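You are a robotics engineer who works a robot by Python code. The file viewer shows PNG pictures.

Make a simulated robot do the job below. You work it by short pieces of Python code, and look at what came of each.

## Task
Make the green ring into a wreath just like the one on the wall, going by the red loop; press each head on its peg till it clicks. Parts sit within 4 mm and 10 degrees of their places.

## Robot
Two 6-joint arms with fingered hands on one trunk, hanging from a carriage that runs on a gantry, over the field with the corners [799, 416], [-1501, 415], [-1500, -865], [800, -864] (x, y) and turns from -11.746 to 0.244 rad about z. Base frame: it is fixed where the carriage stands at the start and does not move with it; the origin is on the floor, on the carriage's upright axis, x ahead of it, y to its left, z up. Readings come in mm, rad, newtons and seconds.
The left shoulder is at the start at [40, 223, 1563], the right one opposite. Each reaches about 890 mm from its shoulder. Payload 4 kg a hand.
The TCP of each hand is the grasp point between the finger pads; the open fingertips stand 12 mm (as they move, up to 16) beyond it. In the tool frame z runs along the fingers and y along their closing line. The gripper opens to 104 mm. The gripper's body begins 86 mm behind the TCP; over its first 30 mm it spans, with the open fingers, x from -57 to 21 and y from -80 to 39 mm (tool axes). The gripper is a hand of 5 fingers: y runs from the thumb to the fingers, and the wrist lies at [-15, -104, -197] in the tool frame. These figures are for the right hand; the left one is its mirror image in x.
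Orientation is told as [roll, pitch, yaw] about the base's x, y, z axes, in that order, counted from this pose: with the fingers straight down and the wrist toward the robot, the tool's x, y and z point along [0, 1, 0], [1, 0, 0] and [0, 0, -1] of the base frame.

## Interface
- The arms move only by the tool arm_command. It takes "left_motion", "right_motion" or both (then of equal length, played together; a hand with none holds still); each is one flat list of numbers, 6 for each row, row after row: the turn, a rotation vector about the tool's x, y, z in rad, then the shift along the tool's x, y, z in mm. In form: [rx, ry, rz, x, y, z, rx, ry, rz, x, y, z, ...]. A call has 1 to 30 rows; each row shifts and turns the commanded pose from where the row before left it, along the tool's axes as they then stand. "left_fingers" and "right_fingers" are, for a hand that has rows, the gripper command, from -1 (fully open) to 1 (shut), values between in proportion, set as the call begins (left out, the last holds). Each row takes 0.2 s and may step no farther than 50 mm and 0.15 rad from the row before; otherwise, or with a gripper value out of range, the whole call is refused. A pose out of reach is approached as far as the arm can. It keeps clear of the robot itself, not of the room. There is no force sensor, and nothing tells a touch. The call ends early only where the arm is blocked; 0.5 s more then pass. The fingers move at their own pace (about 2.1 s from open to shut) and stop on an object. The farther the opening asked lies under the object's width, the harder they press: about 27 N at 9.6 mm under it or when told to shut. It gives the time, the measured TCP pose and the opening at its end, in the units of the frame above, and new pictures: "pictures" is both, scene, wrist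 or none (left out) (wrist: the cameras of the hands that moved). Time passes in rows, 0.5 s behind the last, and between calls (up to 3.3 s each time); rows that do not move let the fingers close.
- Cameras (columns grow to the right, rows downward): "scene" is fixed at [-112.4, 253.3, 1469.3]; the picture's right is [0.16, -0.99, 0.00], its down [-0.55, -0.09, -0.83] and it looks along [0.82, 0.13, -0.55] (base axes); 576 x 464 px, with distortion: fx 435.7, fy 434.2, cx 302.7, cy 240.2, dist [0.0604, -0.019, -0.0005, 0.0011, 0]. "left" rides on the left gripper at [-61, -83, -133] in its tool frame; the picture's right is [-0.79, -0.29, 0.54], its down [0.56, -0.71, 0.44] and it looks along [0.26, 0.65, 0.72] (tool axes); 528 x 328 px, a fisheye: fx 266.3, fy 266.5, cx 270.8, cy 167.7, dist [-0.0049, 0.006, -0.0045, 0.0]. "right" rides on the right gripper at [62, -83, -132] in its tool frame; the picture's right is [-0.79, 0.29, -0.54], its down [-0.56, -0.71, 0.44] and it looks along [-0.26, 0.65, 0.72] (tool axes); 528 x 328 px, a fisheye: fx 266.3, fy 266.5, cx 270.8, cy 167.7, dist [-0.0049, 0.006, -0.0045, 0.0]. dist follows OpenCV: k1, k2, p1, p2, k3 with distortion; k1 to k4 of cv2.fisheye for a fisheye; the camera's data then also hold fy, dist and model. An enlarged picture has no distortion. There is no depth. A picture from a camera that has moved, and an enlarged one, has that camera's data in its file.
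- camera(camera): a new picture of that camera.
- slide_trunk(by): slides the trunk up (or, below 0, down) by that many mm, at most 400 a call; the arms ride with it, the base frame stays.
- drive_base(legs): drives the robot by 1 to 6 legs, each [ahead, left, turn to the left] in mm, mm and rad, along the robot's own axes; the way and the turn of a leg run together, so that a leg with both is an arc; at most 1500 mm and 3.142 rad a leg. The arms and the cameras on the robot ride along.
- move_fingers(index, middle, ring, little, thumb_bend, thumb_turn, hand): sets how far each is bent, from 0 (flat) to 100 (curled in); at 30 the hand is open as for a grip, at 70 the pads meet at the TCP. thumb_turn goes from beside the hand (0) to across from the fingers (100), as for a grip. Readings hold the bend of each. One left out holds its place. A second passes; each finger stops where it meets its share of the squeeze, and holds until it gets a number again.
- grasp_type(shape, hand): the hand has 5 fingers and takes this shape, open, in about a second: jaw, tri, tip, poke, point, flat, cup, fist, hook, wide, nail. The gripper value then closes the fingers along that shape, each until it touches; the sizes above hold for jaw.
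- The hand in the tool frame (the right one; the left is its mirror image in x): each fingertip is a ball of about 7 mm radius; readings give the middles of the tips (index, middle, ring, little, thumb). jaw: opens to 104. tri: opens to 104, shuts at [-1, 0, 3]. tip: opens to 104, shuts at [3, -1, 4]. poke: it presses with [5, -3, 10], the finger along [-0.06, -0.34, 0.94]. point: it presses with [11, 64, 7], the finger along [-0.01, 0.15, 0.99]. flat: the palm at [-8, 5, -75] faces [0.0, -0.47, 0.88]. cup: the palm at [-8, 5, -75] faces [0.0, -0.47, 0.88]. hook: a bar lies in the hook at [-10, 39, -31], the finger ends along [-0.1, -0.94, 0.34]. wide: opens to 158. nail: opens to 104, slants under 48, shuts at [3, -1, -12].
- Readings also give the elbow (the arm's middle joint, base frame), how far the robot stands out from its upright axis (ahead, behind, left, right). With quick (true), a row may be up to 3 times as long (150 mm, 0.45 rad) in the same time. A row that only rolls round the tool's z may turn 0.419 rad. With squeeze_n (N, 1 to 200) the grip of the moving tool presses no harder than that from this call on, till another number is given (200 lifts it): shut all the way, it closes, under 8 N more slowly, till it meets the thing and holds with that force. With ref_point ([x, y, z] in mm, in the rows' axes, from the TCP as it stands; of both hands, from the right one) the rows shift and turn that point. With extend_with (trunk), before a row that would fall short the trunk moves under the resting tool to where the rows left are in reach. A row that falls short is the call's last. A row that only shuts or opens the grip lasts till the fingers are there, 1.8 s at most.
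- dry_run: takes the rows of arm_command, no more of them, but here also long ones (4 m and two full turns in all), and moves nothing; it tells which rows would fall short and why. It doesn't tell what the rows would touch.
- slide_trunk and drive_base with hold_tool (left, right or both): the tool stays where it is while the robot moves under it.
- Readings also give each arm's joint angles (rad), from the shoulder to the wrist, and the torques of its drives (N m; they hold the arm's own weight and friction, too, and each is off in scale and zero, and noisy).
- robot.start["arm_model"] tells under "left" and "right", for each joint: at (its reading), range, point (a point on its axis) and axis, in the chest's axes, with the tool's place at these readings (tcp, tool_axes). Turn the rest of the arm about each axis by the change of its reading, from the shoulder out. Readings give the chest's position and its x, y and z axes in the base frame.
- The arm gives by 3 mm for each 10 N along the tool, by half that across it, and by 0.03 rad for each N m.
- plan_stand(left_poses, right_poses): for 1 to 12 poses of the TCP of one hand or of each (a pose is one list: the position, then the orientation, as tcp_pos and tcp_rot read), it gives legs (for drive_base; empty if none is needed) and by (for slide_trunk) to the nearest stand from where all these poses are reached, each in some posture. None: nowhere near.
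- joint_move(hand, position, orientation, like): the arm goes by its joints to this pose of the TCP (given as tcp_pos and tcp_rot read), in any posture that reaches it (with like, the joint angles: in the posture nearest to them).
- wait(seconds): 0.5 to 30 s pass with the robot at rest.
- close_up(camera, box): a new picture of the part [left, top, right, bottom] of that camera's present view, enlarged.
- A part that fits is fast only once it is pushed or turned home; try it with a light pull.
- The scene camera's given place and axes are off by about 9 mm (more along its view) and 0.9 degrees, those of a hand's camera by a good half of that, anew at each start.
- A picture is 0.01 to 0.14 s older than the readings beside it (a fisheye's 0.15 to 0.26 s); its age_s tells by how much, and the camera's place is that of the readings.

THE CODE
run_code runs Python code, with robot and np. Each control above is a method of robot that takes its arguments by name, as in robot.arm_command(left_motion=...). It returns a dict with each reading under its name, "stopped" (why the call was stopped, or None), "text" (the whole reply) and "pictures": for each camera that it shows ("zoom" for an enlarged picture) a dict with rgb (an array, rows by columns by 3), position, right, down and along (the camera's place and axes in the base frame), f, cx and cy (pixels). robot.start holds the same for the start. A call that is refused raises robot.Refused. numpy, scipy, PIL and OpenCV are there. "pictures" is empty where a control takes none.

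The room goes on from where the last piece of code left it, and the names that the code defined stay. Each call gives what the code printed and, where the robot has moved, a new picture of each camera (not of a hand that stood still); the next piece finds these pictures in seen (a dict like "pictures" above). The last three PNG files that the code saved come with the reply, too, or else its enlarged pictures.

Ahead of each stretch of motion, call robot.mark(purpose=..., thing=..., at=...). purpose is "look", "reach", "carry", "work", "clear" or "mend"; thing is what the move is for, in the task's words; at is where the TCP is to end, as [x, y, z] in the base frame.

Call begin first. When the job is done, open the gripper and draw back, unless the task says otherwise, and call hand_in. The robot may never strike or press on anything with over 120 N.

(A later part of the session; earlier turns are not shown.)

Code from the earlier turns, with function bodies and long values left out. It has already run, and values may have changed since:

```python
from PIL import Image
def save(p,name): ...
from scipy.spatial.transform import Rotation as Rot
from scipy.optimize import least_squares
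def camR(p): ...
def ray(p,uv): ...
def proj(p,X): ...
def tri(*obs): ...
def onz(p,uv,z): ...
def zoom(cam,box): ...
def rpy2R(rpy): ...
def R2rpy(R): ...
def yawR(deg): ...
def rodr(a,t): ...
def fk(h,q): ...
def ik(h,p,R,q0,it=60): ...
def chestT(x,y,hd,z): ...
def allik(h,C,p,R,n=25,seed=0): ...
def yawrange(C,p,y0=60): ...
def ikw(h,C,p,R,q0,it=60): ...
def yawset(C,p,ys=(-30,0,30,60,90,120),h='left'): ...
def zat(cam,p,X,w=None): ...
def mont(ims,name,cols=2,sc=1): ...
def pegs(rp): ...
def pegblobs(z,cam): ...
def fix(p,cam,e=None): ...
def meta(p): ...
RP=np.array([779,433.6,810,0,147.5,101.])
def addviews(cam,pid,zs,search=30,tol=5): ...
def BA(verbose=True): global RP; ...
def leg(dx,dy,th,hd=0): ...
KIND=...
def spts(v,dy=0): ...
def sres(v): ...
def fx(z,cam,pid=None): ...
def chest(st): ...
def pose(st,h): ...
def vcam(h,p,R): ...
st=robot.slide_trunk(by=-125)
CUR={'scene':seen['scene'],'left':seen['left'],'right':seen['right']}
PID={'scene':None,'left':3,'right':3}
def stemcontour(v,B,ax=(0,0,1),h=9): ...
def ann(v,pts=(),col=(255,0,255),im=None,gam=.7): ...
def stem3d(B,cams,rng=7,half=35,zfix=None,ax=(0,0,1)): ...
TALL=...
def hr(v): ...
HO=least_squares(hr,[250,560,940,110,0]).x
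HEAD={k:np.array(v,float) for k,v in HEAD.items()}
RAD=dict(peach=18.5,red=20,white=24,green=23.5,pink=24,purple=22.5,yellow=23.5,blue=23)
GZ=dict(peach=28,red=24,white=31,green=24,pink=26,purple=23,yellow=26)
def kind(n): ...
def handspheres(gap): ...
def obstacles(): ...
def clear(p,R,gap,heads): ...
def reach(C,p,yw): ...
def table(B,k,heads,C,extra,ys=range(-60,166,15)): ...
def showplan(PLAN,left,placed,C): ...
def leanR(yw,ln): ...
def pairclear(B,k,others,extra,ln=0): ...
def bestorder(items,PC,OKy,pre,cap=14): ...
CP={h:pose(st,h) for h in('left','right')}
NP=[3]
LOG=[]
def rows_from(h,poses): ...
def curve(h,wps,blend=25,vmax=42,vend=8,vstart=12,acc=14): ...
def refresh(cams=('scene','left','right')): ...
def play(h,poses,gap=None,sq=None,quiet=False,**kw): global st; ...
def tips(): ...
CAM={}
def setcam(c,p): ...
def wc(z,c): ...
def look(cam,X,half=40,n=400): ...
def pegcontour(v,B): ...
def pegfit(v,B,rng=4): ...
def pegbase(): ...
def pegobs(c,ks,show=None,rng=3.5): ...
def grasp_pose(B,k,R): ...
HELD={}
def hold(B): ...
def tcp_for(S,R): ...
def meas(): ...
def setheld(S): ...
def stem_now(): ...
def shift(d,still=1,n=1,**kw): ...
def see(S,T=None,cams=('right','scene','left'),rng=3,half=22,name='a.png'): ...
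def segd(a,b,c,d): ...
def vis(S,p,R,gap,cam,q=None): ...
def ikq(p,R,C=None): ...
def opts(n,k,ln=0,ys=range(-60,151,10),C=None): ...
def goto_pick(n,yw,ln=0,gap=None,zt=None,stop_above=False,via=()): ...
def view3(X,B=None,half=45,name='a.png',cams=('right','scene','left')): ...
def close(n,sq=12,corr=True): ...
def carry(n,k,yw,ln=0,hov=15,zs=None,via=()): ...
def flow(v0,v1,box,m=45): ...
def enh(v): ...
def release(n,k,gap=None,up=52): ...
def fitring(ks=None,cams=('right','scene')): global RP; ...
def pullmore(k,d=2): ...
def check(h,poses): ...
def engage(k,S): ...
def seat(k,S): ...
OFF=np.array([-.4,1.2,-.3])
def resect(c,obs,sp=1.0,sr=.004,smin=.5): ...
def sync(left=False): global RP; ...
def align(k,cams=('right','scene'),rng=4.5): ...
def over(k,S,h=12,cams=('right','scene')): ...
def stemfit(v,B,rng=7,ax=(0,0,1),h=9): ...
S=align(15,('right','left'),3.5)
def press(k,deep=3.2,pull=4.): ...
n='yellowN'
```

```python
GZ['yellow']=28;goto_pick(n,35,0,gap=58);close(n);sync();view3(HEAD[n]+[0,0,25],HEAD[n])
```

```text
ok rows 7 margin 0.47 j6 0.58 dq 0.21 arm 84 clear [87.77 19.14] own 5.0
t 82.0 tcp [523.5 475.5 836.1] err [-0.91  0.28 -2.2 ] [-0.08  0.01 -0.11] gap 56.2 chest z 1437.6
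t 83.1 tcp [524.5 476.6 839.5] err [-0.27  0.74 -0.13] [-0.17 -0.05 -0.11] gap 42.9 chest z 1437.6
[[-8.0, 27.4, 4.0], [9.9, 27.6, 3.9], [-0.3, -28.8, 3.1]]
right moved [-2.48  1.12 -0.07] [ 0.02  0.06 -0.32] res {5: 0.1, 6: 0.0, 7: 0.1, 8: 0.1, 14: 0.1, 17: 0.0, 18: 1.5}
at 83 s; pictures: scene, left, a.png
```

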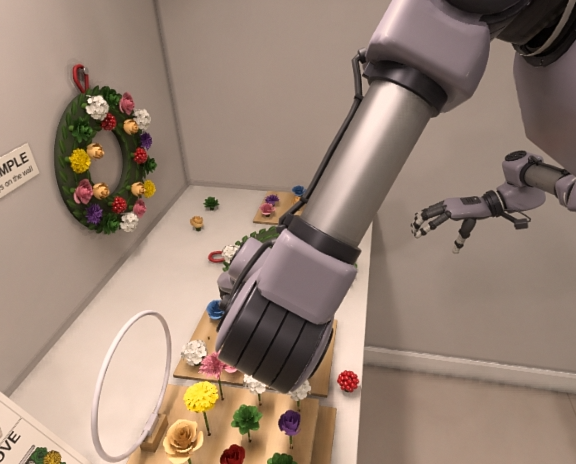

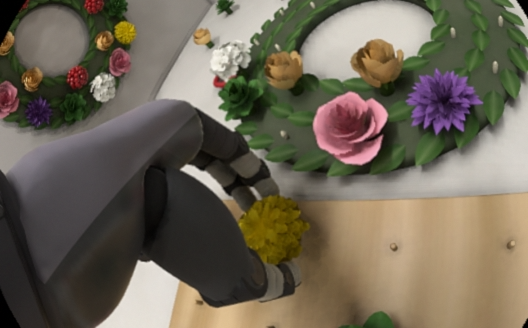

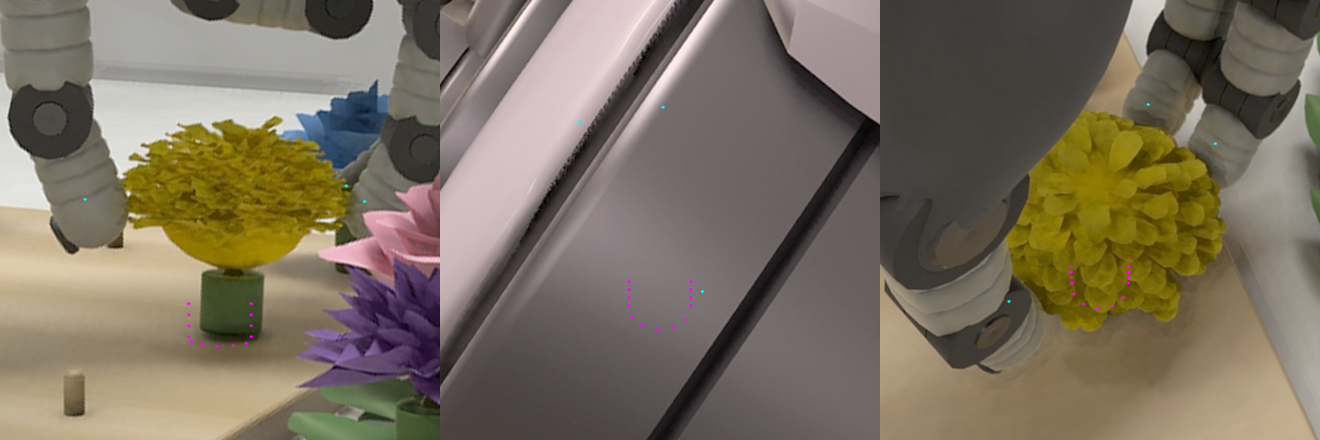

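```python
CAM['right']=(CAM['right'][0]-[-2.48,1.12,-.07],Rot.from_rotvec(-np.radians([.02,.06,-.32])).as_matrix()@CAM['right'][1]);ANCH={'right':CAM['right']}
def resect(c,obs,sp=1.0,sr=.004,smin=.5):
    obs=[x for x in obs if x[2]>=smin];PB=pegbase();pc,Rc=CAM[c];p0,R0_=ANCH.get(c,CAM[c])
    if len(obs)<2:print(c,'too few pegs',len(obs));return False
    def res(e,fs=1):
        dR=Rot.from_rotvec(e[3:]*sr).as_matrix()@R0_@Rc.T;p=p0+e[:3]*sp;r=[]
        for k,d,s,_ in obs:
            d=dR@d;s1=np.cross(d,[0,0,1]);s1/=np.linalg.norm(s1);w=PB[k]-p;r+=[w@s1/.12,w@np.cross(d,s1)/.2]
        r=np.array(r)/fs;return np.r_[fs*np.sign(r)*np.sqrt(4*np.log1p(r*r/4)),e]
    e=np.zeros(6)
    for fs in(10,3,1):e=least_squares(res,e,args=(fs,)).x
    CAM[c]=(p0+e[:3]*sp,Rot.from_rotvec(e[3:]*sr).as_matrix()@R0_);dR=CAM[c][1]@Rc.T
    print(c,'from anchor',e[:3]*sp,np.degrees(e[3:]*sr),'res',{k:round(float(np.linalg.norm(np.cross(dR@d,PB[k]-CAM[c][0]))),1) for k,d,s,_ in obs});return True
setheld(HEAD[n]+[0,0,.8]);carry(n,2,125,0,hov=27);sync();S=align(2)
```

```text
ok rows 15 margin 0.32 j6 0.61 dq 0.10 arm 94 z 845 clear [90.74 16.26] 10.1
t 86.7 tcp [608.7 495.5 874.4] err [-0.72  0.12  0.69] [-0.2  -0.21  0.02] gap 39.1 chest z 1437.6
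ring moved [-1.99 -0.71  0.41] n 3 med res 0.02
right from anchor [-1.4   0.67 -0.11] [0.   0.07 0.06] res {5: 0.1, 6: 0.0, 7: 0.0, 8: 0.1, 14: 0.0, 17: 0.2, 18: 1.8}
   right stem [-1.6 -1.6] 1.06 peg [ 0.74 -2.26] 0.08
   scene stem [0.1 0.4] 0.64 peg [ 0.02 -0.02] 0.76
stem-peg [ 0.24 -0.18 29.28] vs reading [-1.47 -0.54  1.59] res [ 0.03  0.2  -0.03 -0.12]
at 87 s; pictures: scene, left, a.png
```

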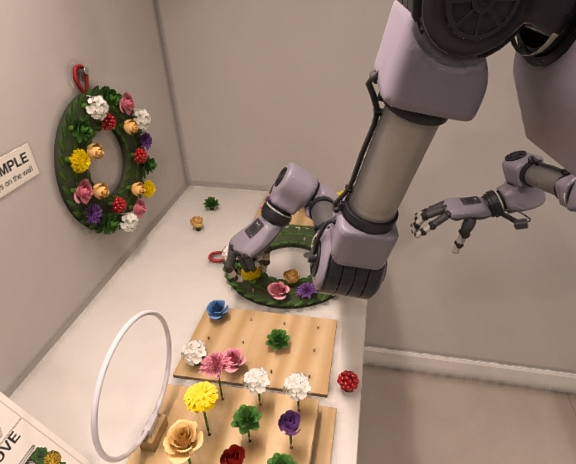

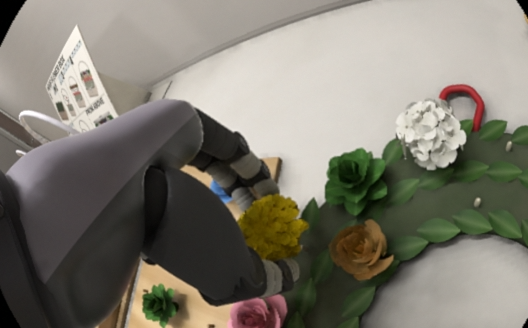

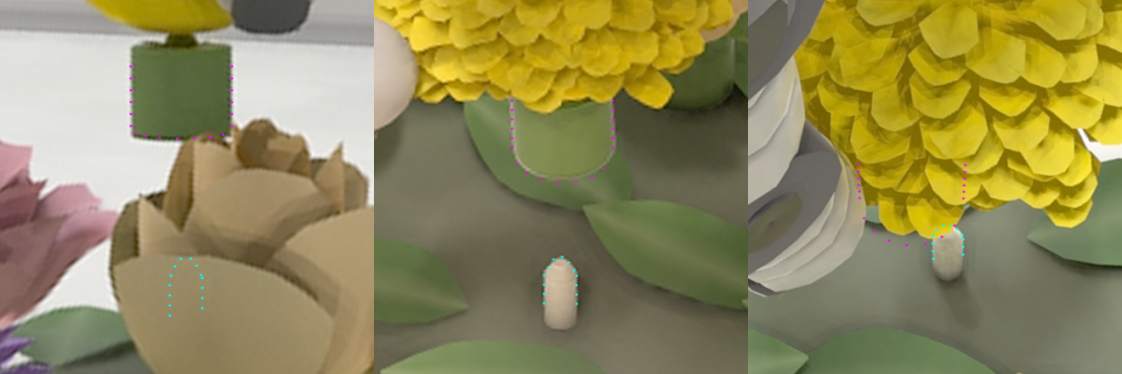

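```python
def engage(k,S):
    T=pegbase()[k];setheld(S);p,R=CP['left'];d=T-S;h=-d[2];e0=meas()[0]-p;q0=np.array(st['left_joint torques'])
    robot.mark(purpose='work',thing=KIND[k]+' head onto its peg',at=[float(x) for x in p+d])
    zs=[13,11,9,7,4.5] if h>14 else [min(h-.5,11.7),9.7,7,4.5]
    zs=[z for z in(36,28,21.5,16.5) if z<h-2.5]+zs
    play('left',[(p+[d[0],d[1],z-h],R) for z in zs]);e=meas()[0]-CP['left'][0]-e0;dq=(np.array(st['left_joint torques'])-q0)
    print('engage: give',e,'stem',stem_now()-T,'dtq',dq[[0,1,3]]);return e[2]<2.3 and dq[3]>-1.3
seat(2,S)
```

```text
t 88.5 tcp [608.3 497.  848.9] err [-0.89  1.44 -0.03] [-0.17 -0.05  0.02] gap 38.9 chest z 1437.6
engage: give [-0.16  1.32 -0.72] stem [-0.16  1.32  3.78] dtq [ 1.28 -0.4  -0.53]
t 89.5 tcp [608.1 497.  844.9] err [-1.09  1.44  2.94] [ 0.18 -0.15  0.08] gap 38.9 chest z 1437.7
pressed: stem [-0.36  1.32 -0.22] dtq [-2.09 -0.47 -2.74]
t 90.4 tcp [607.5 496.9 848.6] err [-1.69  1.34 -0.56] [ 0.16 -0.03  0.08] gap 38.8 chest z 1437.6
pulled: stem [-0.96  1.22  3.48]
stem moved (array([ 0. , -2.2]), 0.98) ring moved (array([-0.1, -2.3]), 0.95) scene ring (array([ 0.2, -1.8]), 0.89)
at 90 s; pictures: scene, left, b.png
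```

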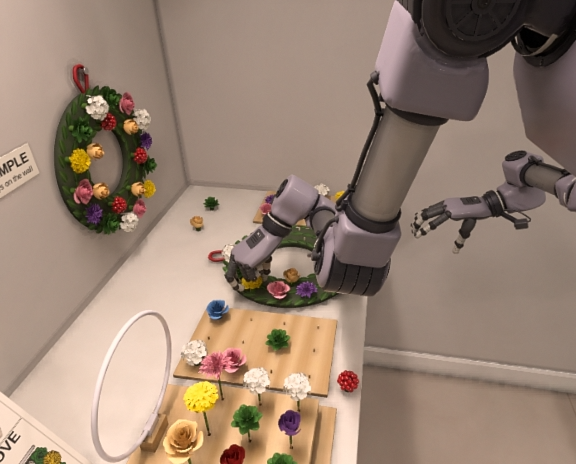

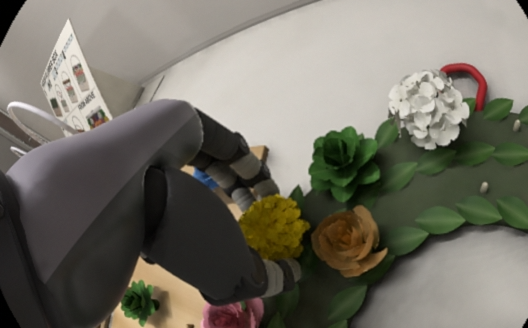

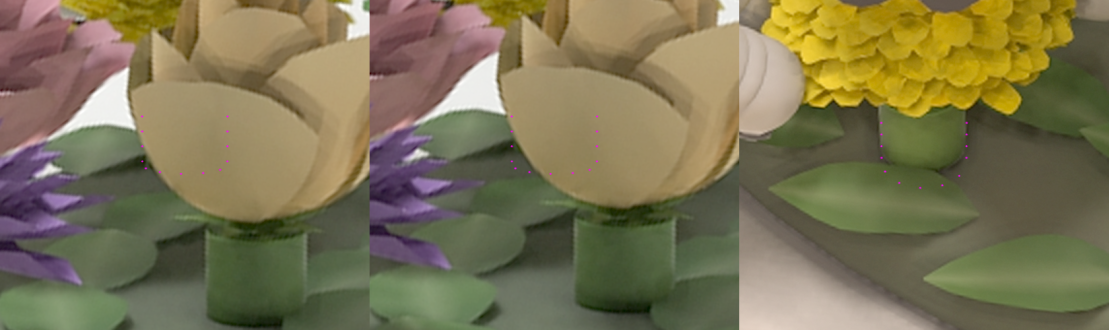

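```python
release(n,2,gap=52);n='greenN2';opts(n,5)
```

```text
yaw    -60 -50 -40 -30 -20 -10   0  10  20  30  40  50  60  70  80  90 100 110 120 130 140 150 
pick    26  25  25x 28x 32x 37x 42  40  36  34  34  32  31  30  30  30  26  24  24  25  24x 24x
tall    24  26  31  32  37  39  41  46  47  51  57  60  65  71  71  71  70  65  63  63  66  71 
place    0   0   0   3   8  13  19  25  29  28  27  26  20  14   8   3   0  -1  -1   0  -1x -1x
scene  -50 -52 -56 -66 -59 -38 -15  -5   0   4   8  12  16  19  16  14  14  12  10   9   4   0
at 92 s; pictures: scene, left
```

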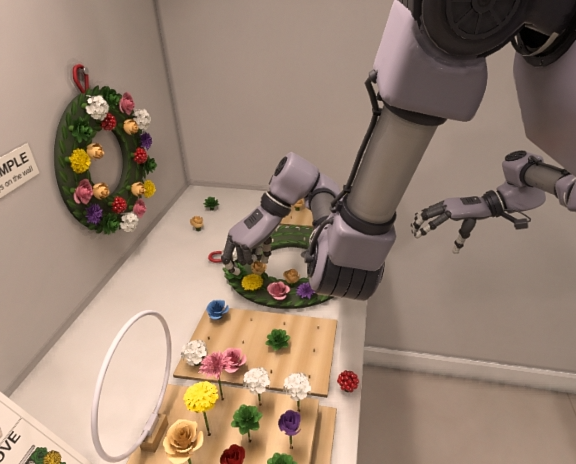

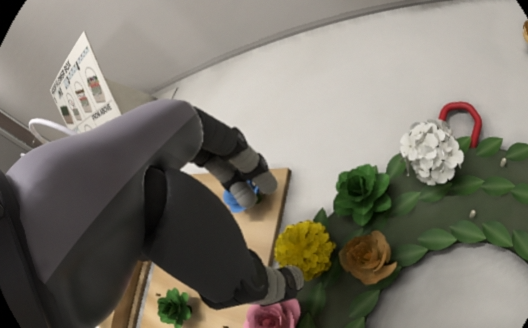

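```python
def fetch(n,k,y1,y2,ln=0,gap=None,hov=15,cams=('right','scene'),zt=None,via=(),via2=()):
    goto_pick(n,y1,ln,gap=gap,zt=zt,via=via);close(n);view3(HEAD[n]+[0,0,25],HEAD[n],name='b.png');im=np.array(Image.open('b.png'));mont([im],'b.png',1,.6)
    g=st['left_finger_gap'];assert abs(g-(2*RAD[kind(n)]-2.5))<4.5,g
    setheld(HEAD[n]+[0,0,.7]);carry(n,k,y2,ln,hov=hov,via=via2);sync('left' in cams);return align(k,cams)
S=fetch(n,5,75,57,gap=58)
```

```text
ok rows 10 margin 0.27 j6 0.99 dq 0.13 arm 94 clear [73.23 30.92] own 5.9
t 94.6 tcp [462.6 403.6 835.2] err [ 0.51  0.04 -1.1 ] [-0.08  0.14  0.11] gap 57.0 chest z 1437.6
t 96.1 tcp [462.4 403.7 835.3] err [ 0.31  0.14 -1.  ] [-0.08  0.14  0.11] gap 42.6 chest z 1437.6
[[-7.5, 28.1, 3.6], [9.9, 27.9, 4.4], [-0.4, -29.8, 2.7]]
ok rows 9 margin 0.23 j6 0.99 dq 0.13 arm 103 z 855 clear [73.14 24.84] 7.2
t 98.6 tcp [647.  320.  857.4] err [-2.08  1.9  -0.21] [-0.05 -0.18  0.18] gap 42.1 chest z 1437.6
ring moved [-0.11 -0.2  -0.04] n 7 med res 0.03
right from anchor [-1.04  0.66  0.06] [0.   0.09 0.08] res {5: 0.1, 6: 0.1, 7: 0.1, 8: 0.0, 14: 0.1, 17: 0.3, 18: 1.0}
   right stem [ 0.5 -1. ] 0.89 peg [-0.02 -0.06] 0.68
   scene stem [ 0.35 -0.9 ] 0.48 peg [0.02 0.7 ] 0.63
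stem-peg [-1.23  0.38 16.24] vs reading [ 0.65 -0.26  1.45] res [ 0.02  0.01 -0.01  0.17]
at 99 s; pictures: scene, left, b.png, a.png
```

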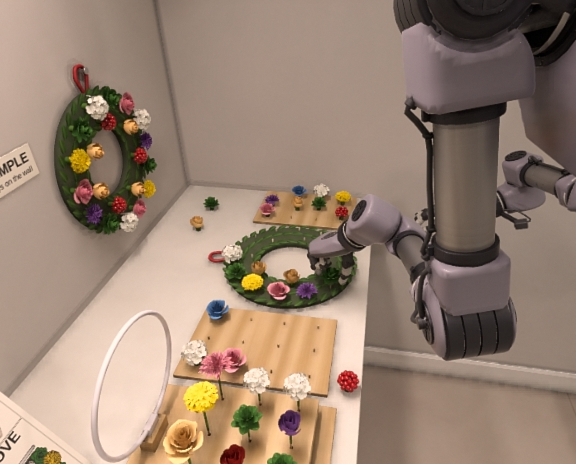

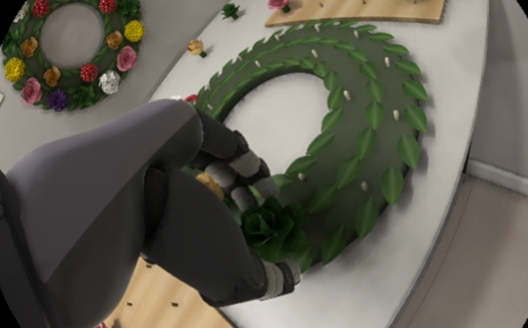

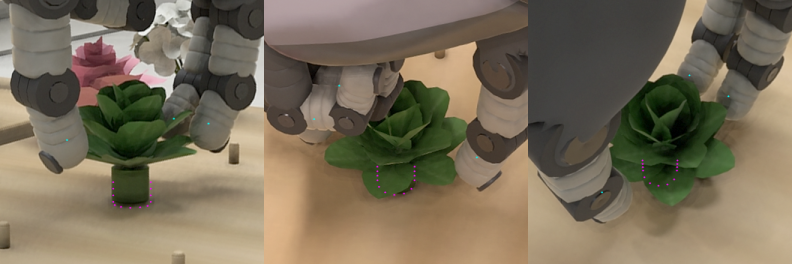

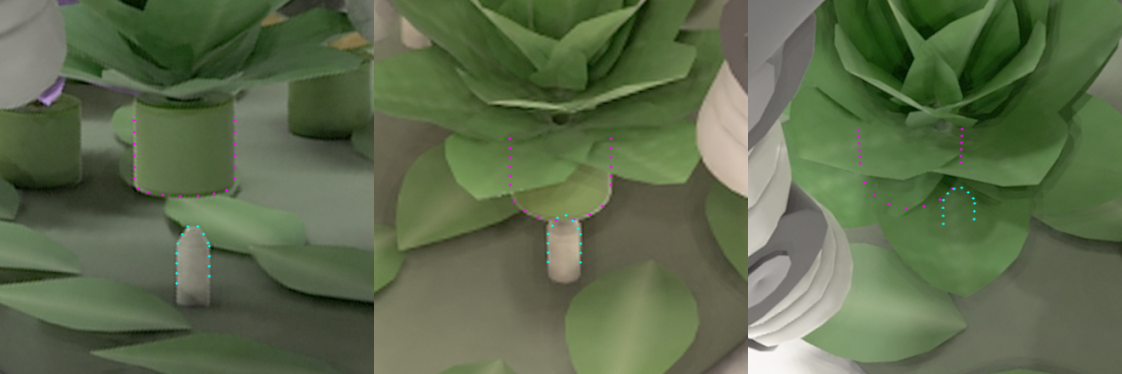

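```python
seat(5,S)
```

```text
t 100.2 tcp [649.3 318.7 845.9] err [-1.01  0.98  0.02] [-0.05 -0.18  0.18] gap 42.1 chest z 1437.6
engage: give [ 1.07 -0.92  0.24] stem [ 1.07 -0.92  4.74] dtq [-1.06 -0.67 -0.09]
t 101.1 tcp [648.3 318.6 842.2] err [-2.01  0.88  4.26] [ 0.05 -0.24  0.18] gap 42.2 chest z 1437.8
pressed: stem [ 0.07 -1.02  1.04] dtq [-2.06  0.24 -3.66]
t 102.0 tcp [648.5 317.3 843.5] err [-1.81 -0.42 -1.64] [-0.14 -0.11  0.18] gap 42.6 chest z 1437.6
pulled: stem [ 0.27 -2.32  2.34]
stem moved (array([-1.5, -1.1]), 0.96) ring moved (array([-1.7, -1.1]), 0.8) scene ring (array([1.3, 0. ]), 0.93)
at 102 s; pictures: scene, left, b.png
```

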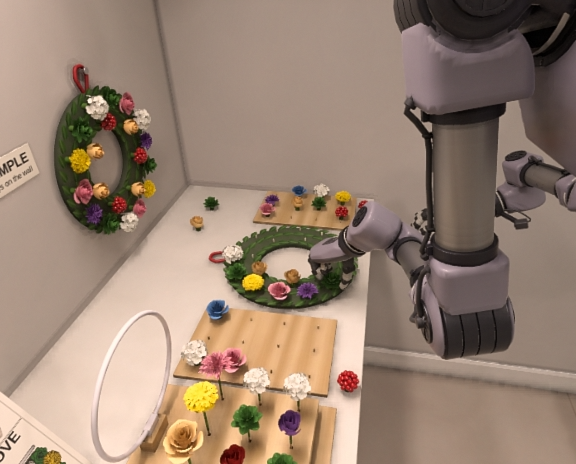

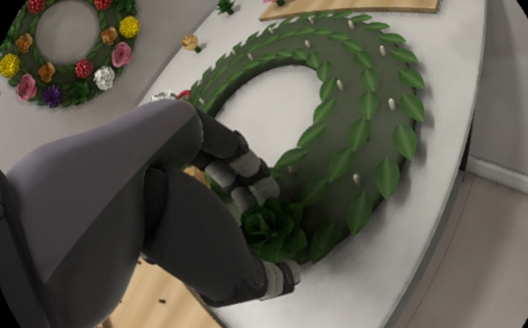

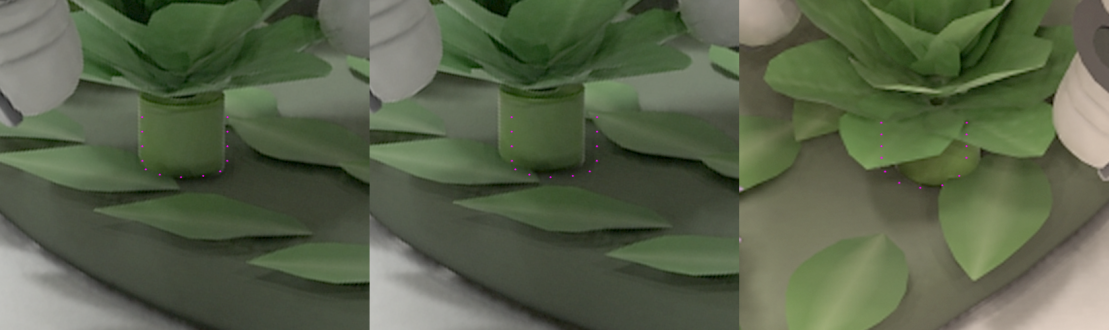

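```python
release(n,5,gap=55);sync();print(RP);n='redNL';obs,ims=stem3d(HEAD[n],['right','scene'],3);print(HEAD[n],tri(*obs));mont(ims,'a.png');opts(n,17);opts(n,17,10)
```

```text
ring moved [-1.26 -2.15 -0.01] n 6 med res 0.04
right from anchor [-1.07  0.53  0.12] [-0.    0.14  0.06] res {6: 0.2, 7: 0.1, 8: 0.0, 14: 0.1, 17: 0.2, 18: 1.0}
[734.88 430.77 818.71   0.43 142.89  98.01]
   right off [ 0.5 -1.3] score 1.07
   scene off [-1.   -0.25] score 0.35
[391.62 259.26 797.34] (array([391.16, 260.29, 798.39]), [0.0, 0.0])
yaw    -60 -50 -40 -30 -20 -10   0  10  20  30  40  50  60  70  80  90 100 110 120 130 140 150 
pick    99  99  99x 99x 99x 99x 99x 99x 99x 99x 99  99  99  99  99x 99x 99x 99x 99x 99x 99x 99 
tall    14  21  17  16  17  18  19  23  28  31  32  32  28  24  22  24  28  35  41  42  43  41 
place   23  23  18  12   7   1  -3  -7  -8  -8  -8  -5   0   4  10  15  19  18  17  14   8   2x
scene  -47 -59 -67 -67 -56 -41 -20  -5  -1   2   7  10  14  17  17  15  15  13  11   8   3   0 
yaw    -60 -50 -40 -30 -20 -10   0  10  20  30  40  50  60  70  80  90 100 110 120 130 140 150 
pick    99x 99x 99x 99x 99x 99x 99x 99x 99x 99  99  99  99x 99x 99x 99x 99x 99x 99x 99  99  99x
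tall    17  16  18  23  29  32  36  43  45  43  43  44  41  36  33  32  34  37  42  43  42  41 
place   21  20  15   9   4   0  -4  -8  -8  -8  -8  -4   0   5  11  16  21  23  20  14x  9x  3x
scene  -64 -69 -60 -45 -24  -2  -4  -5  -1   2   7  10  14  17  20  22  19  16  12   8   4   0
at 104 s; pictures: scene, left, a.png
```

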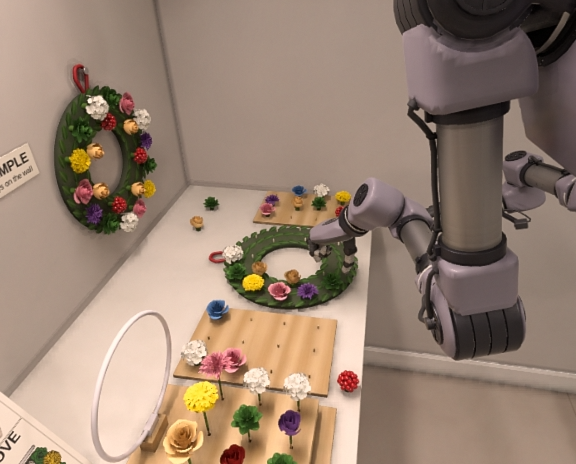

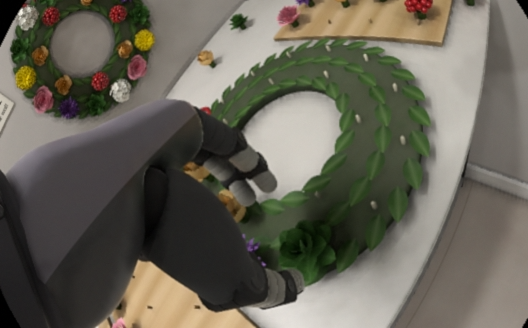

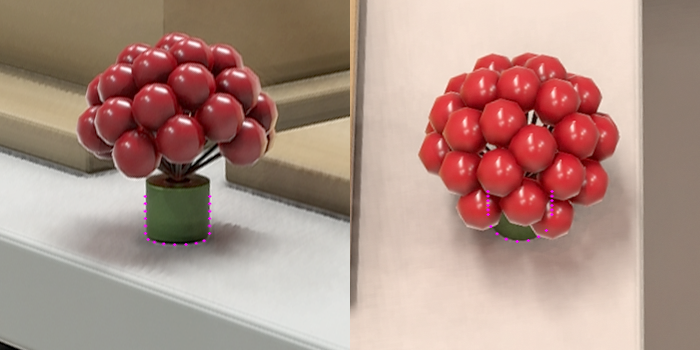

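```python
HEAD[n]=np.array([391.7,260,797.5]);GZ['red']=27;RAD['red']=19.5;goto_pick(n,55,0,gap=54);view3(HEAD[n]+[0,0,25],HEAD[n])
```

```text
ok rows 10 margin 0.12 j6 0.51 dq 0.18 arm 120 clear [31.74 32.83] own 6.9
t 104.7 tcp [630.4 314.1 891.9] err [237.66  55.26  63.1 ] [-0.05 -0.17  2.18] gap 54.4 chest z 1437.6
Traceback (most recent call last):
  File "code83", line 2, in <module>
    HEAD[n]=np.array([391.7,260,797.5]);GZ['red']=27;RAD['red']=19.5;goto_pick(n,55,0,gap=54);view3(HEAD[n]+[0,0,25],HEAD[n])
                                                                                              ~~~~~^^^^^^^^^^^^^^^^^^^^^^^^^^
  File "code45", line 14, in view3
    v=look(c,X,half,440);im=ann(v,proj(v,tips()),(0,255,255),gam=.7)
  File "code33", line 15, in look
    z0=zoom(cam,[lo[0],lo[1],hi[0],hi[1]]);RAW[cam]=meta(z0);z=wc(z0,cam)
  File "code5", line 1, in zoom
    def zoom(cam,box): return robot.close_up(camera=cam,box=[int(round(b)) for b in box])['pictures']['zoom']
                              ~~~~~~~~~~~~~~^^^^^^^^^^^^^^^^^^^^^^^^^^^^^^^^^^^^^^^^^^^^^
Refused: 412 is not a number from 0 to 328
at 105 s; pictures: scene, left, 766_zoom.png, 767_zoom.png
```

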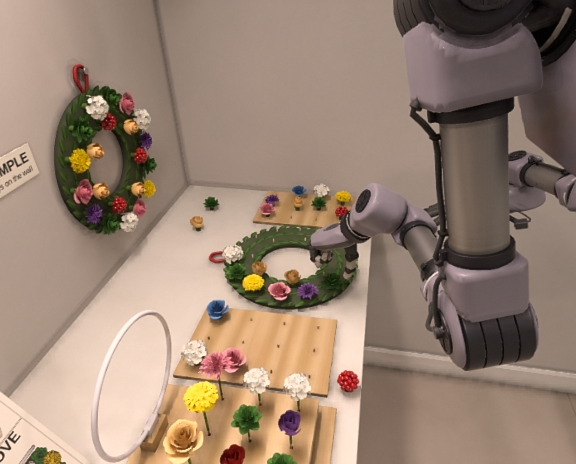

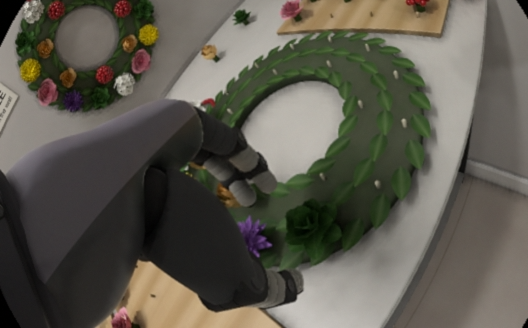

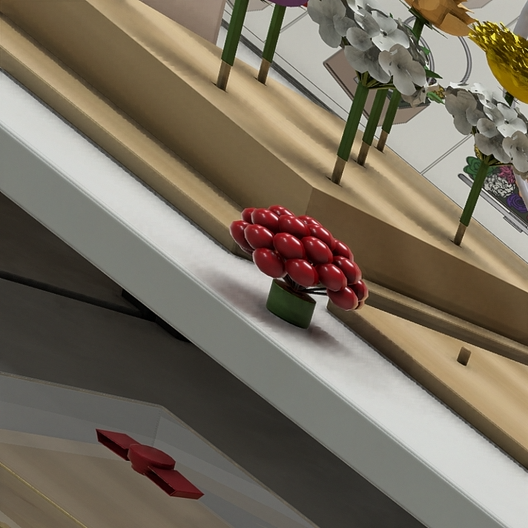

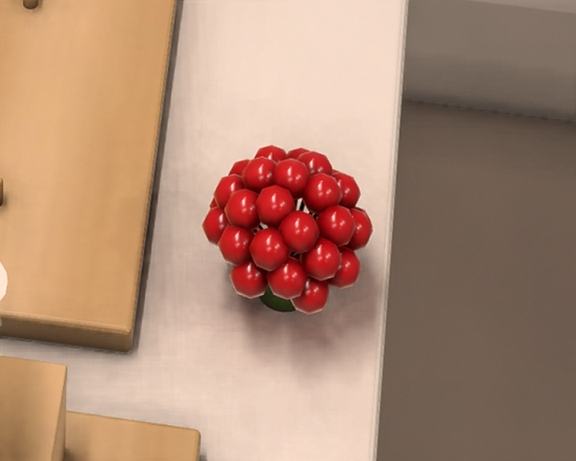

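```python
print(st['text']);print([k for k in st if k not in robot.start]);print(LOG[-2][1][0],LOG[-2][2])
```

```text
time: 104.7
left_tcp_pos: [630.4, 314.1, 891.9]
left_tcp_rot: [-0.003, -0.001, 0.998]
left_finger_gap: 54.4
left_shape: tri
left_bend: [49.0, 49.0, 95.0, 96.0, 50.0, 100.0]
left_fingertips: [[-8.7, 34.8, 4.1], [10.5, 35.5, 3.3], [26.1, -7.5, -55.4], [41.5, -9.7, -61.9], [0.4, -36.4, 3.0]]
left_joint angles: [-0.323, -0.195, 0.0, 1.831, -0.675, -1.052, 0.899]
left_joint torques: [3.45, -1.21, -0.52, 9.92, -1.02, 0.37, 0.01]
left_elbow: [273.5, 109.3, 1109.5]
left hand out of reach, approached as far as the arm can: row 2 (row 2: the arm would meet the robot's body; short by 31.0 mm and 0.0 rad)
right_tcp_pos: [810.6, 80.0, 865.4]
right_tcp_rot: [-0.001, -0.486, 1.748]
right_finger_gap: 103.8
right_shape: jaw
right_bend: [30.0, 30.0, 30.0, 30.0, 30.0, 98.0]
right_fingertips: [[10.4, 58.3, 3.1], [-9.7, 59.5, 4.6], [-31.1, 59.2, 0.2], [-54.8, 54.5, -17.3], [-0.1, -58.9, 2.2]]
right_joint angles: [0.424, -0.154, 0.0, 0.929, 1.016, -1.377, -1.716]
right_joint torques: [14.82, -3.37, 0.73, 6.39, 0.78, -0.2, -0.16]
right_elbow: [578.9, -162.8, 1139.7]
left joints allow a turn about the tool's z of: [2.793, 0.0]
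trunk travel left (down, up): [-611.0, 189.0]
robot x, y, heading: [341.3, -36.4, 0.196]
stands out: [545.0, 94.0, 347.0, 286.0]
chest position: [342.7, -34.4, 1437.6]
chest axes: [[0.9803, 0.1975, -0.0001], [-0.1975, 0.9803, 0.0], [0.0001, 0.0, 1.0]]
['left hand out of reach, approached as far as the arm can', "left joints allow a turn about the tool's z of"]
[650.31 317.72 892.84] [648.8 318.6 891.7]
at 105 s; pictures: none, as the robot has not moved
```

```python
CP['left']=(meas()[0]-OFF,yawR(57))
def play(h,poses,gap=None,sq=None,quiet=False,**kw):
    global st
    for i in range(0,len(poses),30):
        ps=poses[i:i+30];a={h+'_motion':rows_from(h,ps)}
        t=robot.dry_run(**a)['text']
        if not t.startswith('every row is in reach'):print(t);raise RuntimeError('dry run fails')
        if gap is not None and i==0:a[h+'_fingers']=float(np.clip(1-gap/52,-1,1))
        if sq is not None and i==0:a['squeeze_n']=sq
        st=robot.arm_command(**a,**kw);CP[h]=ps[-1]
        if st['stopped'] or 'out of reach' in st['text']:print('STOPPED',st['stopped']);print(st['text']);CP[h]=pose(st,h);raise RuntimeError('stopped')
    NP[0]+=1;PID[h]=NP[0];refresh((h,))
    p,R=pose(st,h);LOG.append((h,CP[h],p,R,st[h+'_finger_gap'],st[h+'_fingertips'],st[h+'_joint torques']))
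    if not quiet:print('t',st['time'],'tcp',p,'err',p-CP[h][0],np.degrees(Rot.from_matrix(R@CP[h][1].T).as_rotvec()),'gap',st[h+'_finger_gap'],'chest z',st['chest position'][2])
def dry(w):
    return robot.dry_run(left_motion=rows_from('left',w))['text'].split('\nleft fingertips')[0][:230]
PB=pegbase()
for nm,P,ys in(('red',HEAD['redNL'],(-55,-30,20,55,150)),('p17',PB[17],(-55,100)),('p6',PB[6],(15,30)),('p7',PB[7],(-55,60))):
    for y in ys:
        R=yawR(y);q=ikq(P+[0,0,30],R)
        print(nm,y,None if q is None else q[[0,1,3]],dry([(np.array([600,420,900.]),yawR(57)),(np.array([600,420,900.]),R),(P+[0,0,90],R),(P+[0,0,30],R)]))
```

```text
red -55 [-0.89  0.48  2.04] every row is in reach
red -30 [-0.97  0.37  2.05] every row is in reach
red 20 [-1.   -0.01  1.89] every row is in reach
red 55 [-0.96 -0.14  1.79] left hand would fall short: row 3 (row 3: the arm would meet the robot's body; short by 20.0 mm and 0.0 rad; another posture of the arm reaches the last pose; with extend_with the robot looks for a place from which the rows are in
red 150 [-0.55 -0.26  1.76] left hand would fall short: row 3, 4 (row 3: joint 5 at its end (1 is at the shoulder); short by 254.0 mm and 0.035 rad; another posture of the arm reaches the last pose; with extend_with the robot looks for a place from which the
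p17 -55 [0.04 0.33 1.5 ] every row is in reach
p17 100 [ 0.07 -0.16  1.27] every row is in reach
p6 15 [-0.18 -0.09  1.67] every row is in reach
p6 30 [-0.17 -0.15  1.61] every row is in reach
p7 -55 [0.23 0.14 1.32] every row is in reach
p7 60 [ 0.08 -0.23  1.25] left hand would fall short: row 3, 4 (row 3: the arm would meet the robot's body; short by 44.0 mm and 0.0 rad; another posture of the arm reaches the last pose; with extend_with the robot looks for a place from which the rows are
at 105 s; pictures: scene
```

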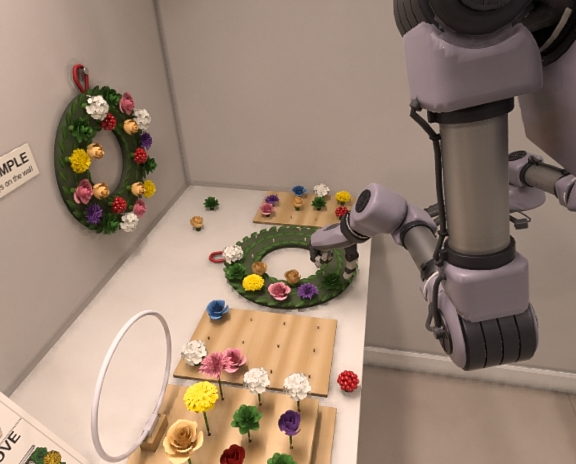

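```python
for y in(20,25,30,35,40):
    R=yawR(y);g=grasp_pose(HEAD[n],'red',R);ps=curve('left',[(np.array([520,315,890.]),yawR((y+57)/2-5)),(g+[0,0,45],R),(g,R)],blend=16,vend=4)
    print(y,check('left',ps),robot.dry_run(left_motion=rows_from('left',ps))['text'][:110].replace('\n',' '))
```

```text
20 ok rows 10 margin 0.09 j6 0.27 dq 0.12 arm 81 every row is in reach left fingertips at the last pose, as now bent (base frame): [[426.0, 264.0, 824.0], [421
25 ok rows 10 margin 0.10 j6 0.26 dq 0.13 arm 86 every row is in reach left fingertips at the last pose, as now bent (base frame): [[426.0, 267.0, 824.0], [419
30 ok rows 10 margin 0.10 j6 0.28 dq 0.15 arm 92 every row is in reach left fingertips at the last pose, as now bent (base frame): [[425.0, 270.0, 824.0], [417
35 ok rows 10 margin 0.11 j6 0.31 dq 0.16 arm 98 every row is in reach left fingertips at the last pose, as now bent (base frame): [[424.0, 273.0, 824.0], [414
40 ok rows 10 margin 0.11 j6 0.36 dq 0.17 arm 103 every row is in reach left fingertips at the last pose, as now bent (base frame): [[423.0, 276.0, 824.0], [412
at 105 s; pictures: scene
```

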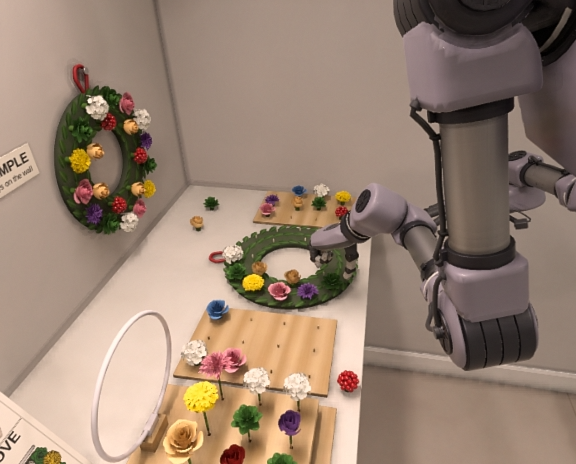

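```python
goto_pick(n,32,0,gap=54,zt=874,via=[(np.array([520,315,890.]),yawR(40))]);view3(HEAD[n]+[0,0,25],HEAD[n])
```

```text
ok rows 10 margin 0.10 j6 0.29 dq 0.16 arm 94 clear [33.13 31.86] own 6.4
t 107.3 tcp [389.5 260.7 829.8] err [-3.2   2.11  1.  ] [-0.27 -0.1   0.03] gap 54.4 chest z 1437.6
at 107 s; pictures: scene, left, a.png
```

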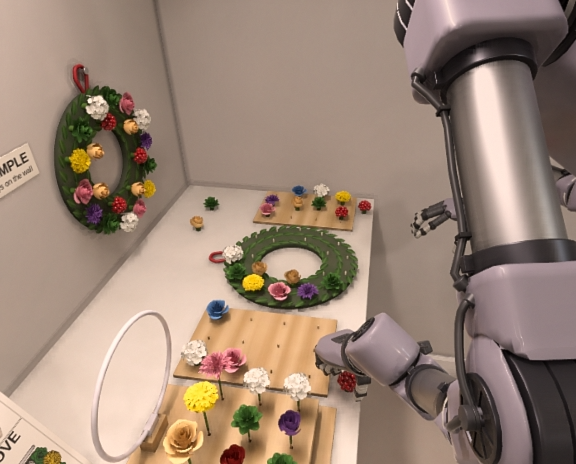

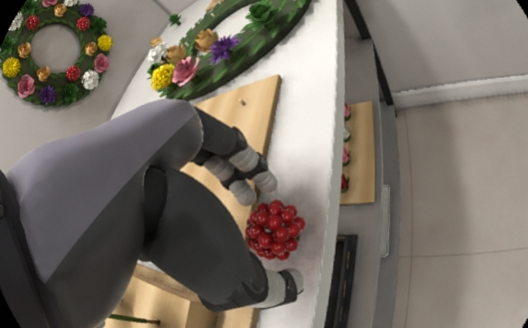

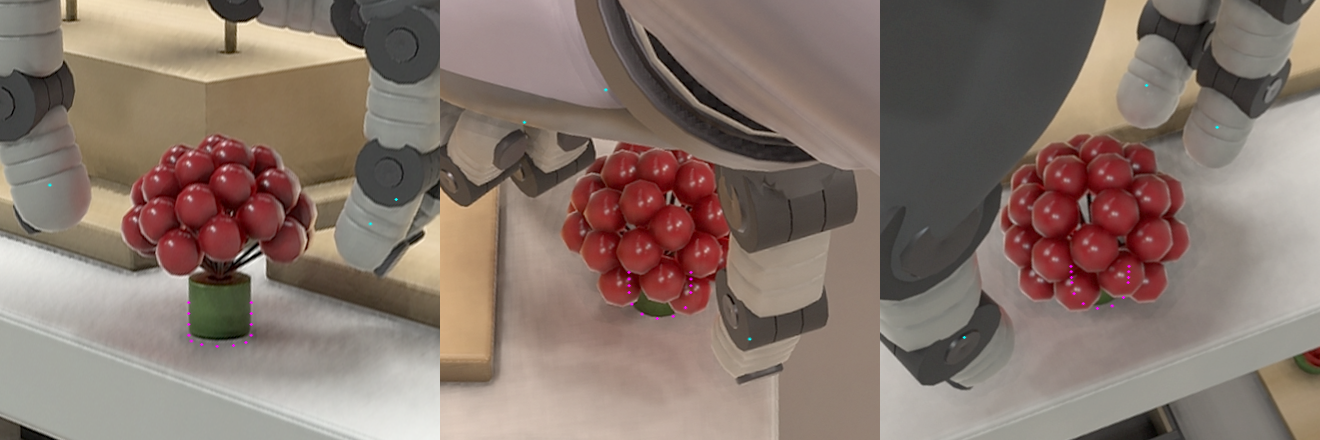

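```python
close(n);view3(HEAD[n]+[0,0,25],HEAD[n],name='b.png');g=st['left_finger_gap'];assert 32<g<42
setheld(HEAD[n]+[0,0,.7]);carry(n,17,100,0,hov=15,via=[(np.array([520,340,888.]),yawR(48)),(np.array([620,365,890.]),yawR(75))]);sync();S=align(17)
```

```text
t 108.4 tcp [392.3 259.2 827.2] err [-2.37  1.25 -0.69] [-0.27 -0.1   0.03] gap 35.8 chest z 1437.6
[[-7.8, 22.1, 4.3], [9.4, 22.6, 3.7], [0.0, -27.3, 3.3]]
ok rows 15 margin 0.10 j6 0.32 dq 0.17 arm 103 z 850 clear [35.09 21.95] 6.8
t 111.9 tcp [693.3 342.8 856.9] err [-0.68  1.8  -1.11] [-0.06 -0.01 -0.02] gap 30.1 chest z 1437.6
ring moved [-0.05 -0.01 -0.01] n 7 med res 0.03
right from anchor [-1.68  0.31  0.08] [-0.03  0.02  0.05] res {6: 0.0, 7: 0.0, 8: 0.1, 14: 0.1, 17: 0.2, 18: 1.5}
   right stem [-0.95  1.55] 0.98 peg [ 0.02 -0.06] 0.53
   scene stem [1.7 0.8] 0.69 peg [-0.1   2.18] 0.63
stem-peg [-1.18 -1.4  13.36] vs reading [-0.56 -1.81 -0.53] res [ 0.07 -0.16 -0.05  0.17]
at 112 s; pictures: scene, left, b.png, a.png
```

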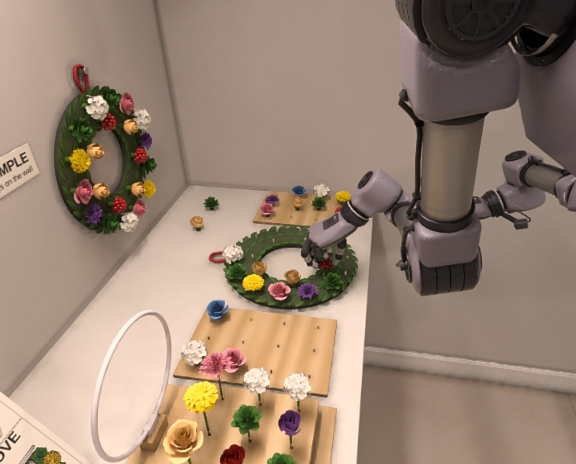

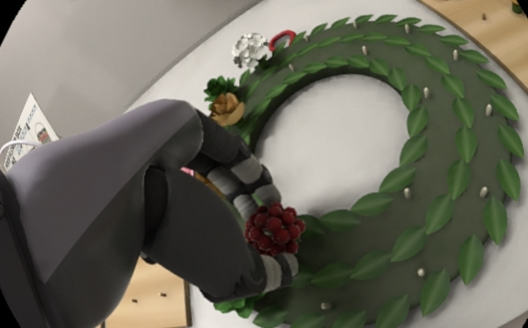

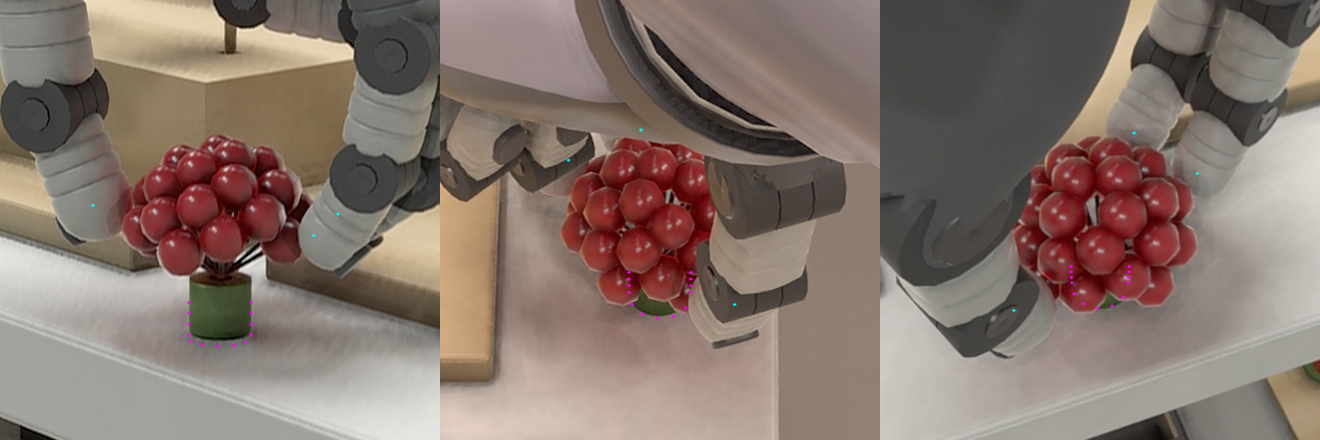

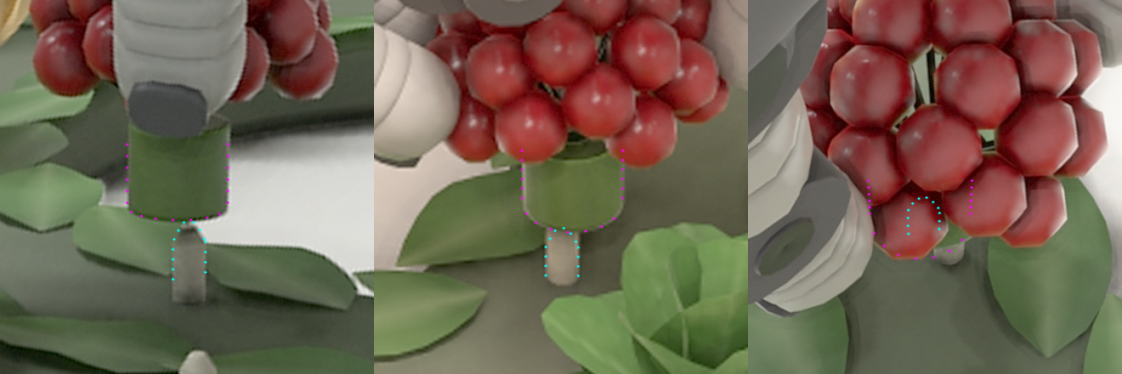

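```python
seat(17,S)
```

```text
t 113.0 tcp [693.7 345.3 849.1] err [-1.46  2.89 -0.05] [-0.08  0.1  -0.02] gap 29.9 chest z 1437.6
engage: give [-0.78  1.1   1.06] stem [-0.78  1.1   5.56] dtq [ 0.71  0.19 -0.21]
t 113.9 tcp [693.9 345.2 842.2] err [-1.26  2.79  1.81] [ 0.06  0.01 -0.02] gap 31.2 chest z 1437.8
pressed: stem [-0.58  1.   -1.34] dtq [-1.72 -1.03 -4.06]
t 114.8 tcp [693.4 343.9 847.5] err [-1.76  1.49 -0.09] [-0.08  0.1  -0.13] gap 30.7 chest z 1437.5
pulled: stem [-1.08 -0.3   3.96]
stem moved (array([-0.2, -1.7]), 0.68) ring moved (array([-0.1, -2.1]), 0.97) scene ring (array([-0.2, -1.6]), 0.94)
at 115 s; pictures: scene, left, b.png
```

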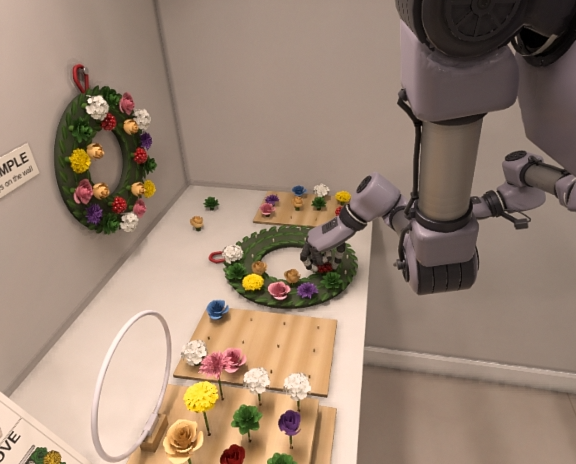

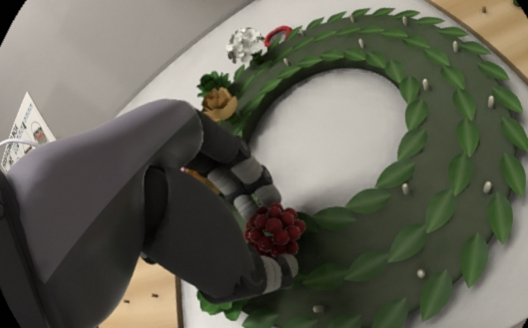

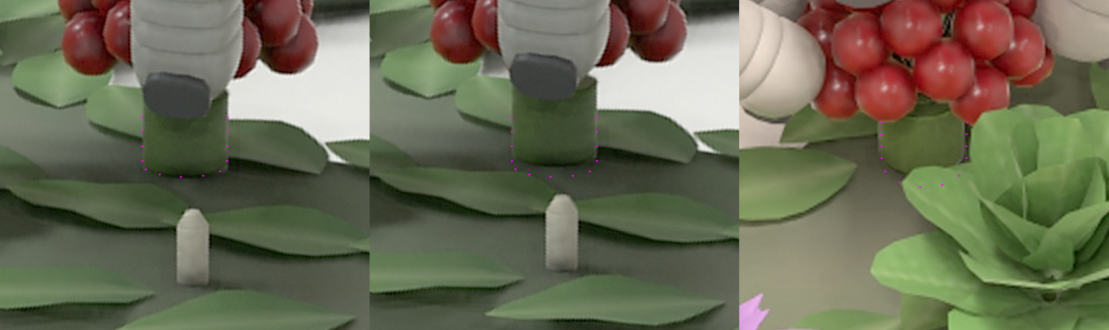

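```python
release(n,17,gap=45);sync();setcam('left',fx(CUR['left'],'left'))
ths=np.linspace(0,2*np.pi,48,endpoint=False)
def hoop(H): return np.c_[H[0]+H[3]*np.cos(ths)*np.cos(H[4]),H[1]-H[3]*np.cos(ths)*np.sin(H[4]),H[2]+H[3]*np.sin(ths)]
VH=[look('scene',[300,540,900],170,600),look('right',[330,560,870],130,600),look('left',[300,560,960],150,600)]
mont([ann(v,proj(v,np.array(TALL)),(0,255,255),ann(v,proj(v,hoop(HO)),gam=.9)) for v in VH],'a.png',3,.85)
```

```text
ring moved [0.46 0.25 0.16] n 7 med res 0.03
right from anchor [-1.08  0.43  0.07] [0.   0.06 0.08] res {6: 0.0, 7: 0.0, 8: 0.1, 14: 0.0, 18: 1.8}
at 117 s; pictures: scene, left, a.png
```

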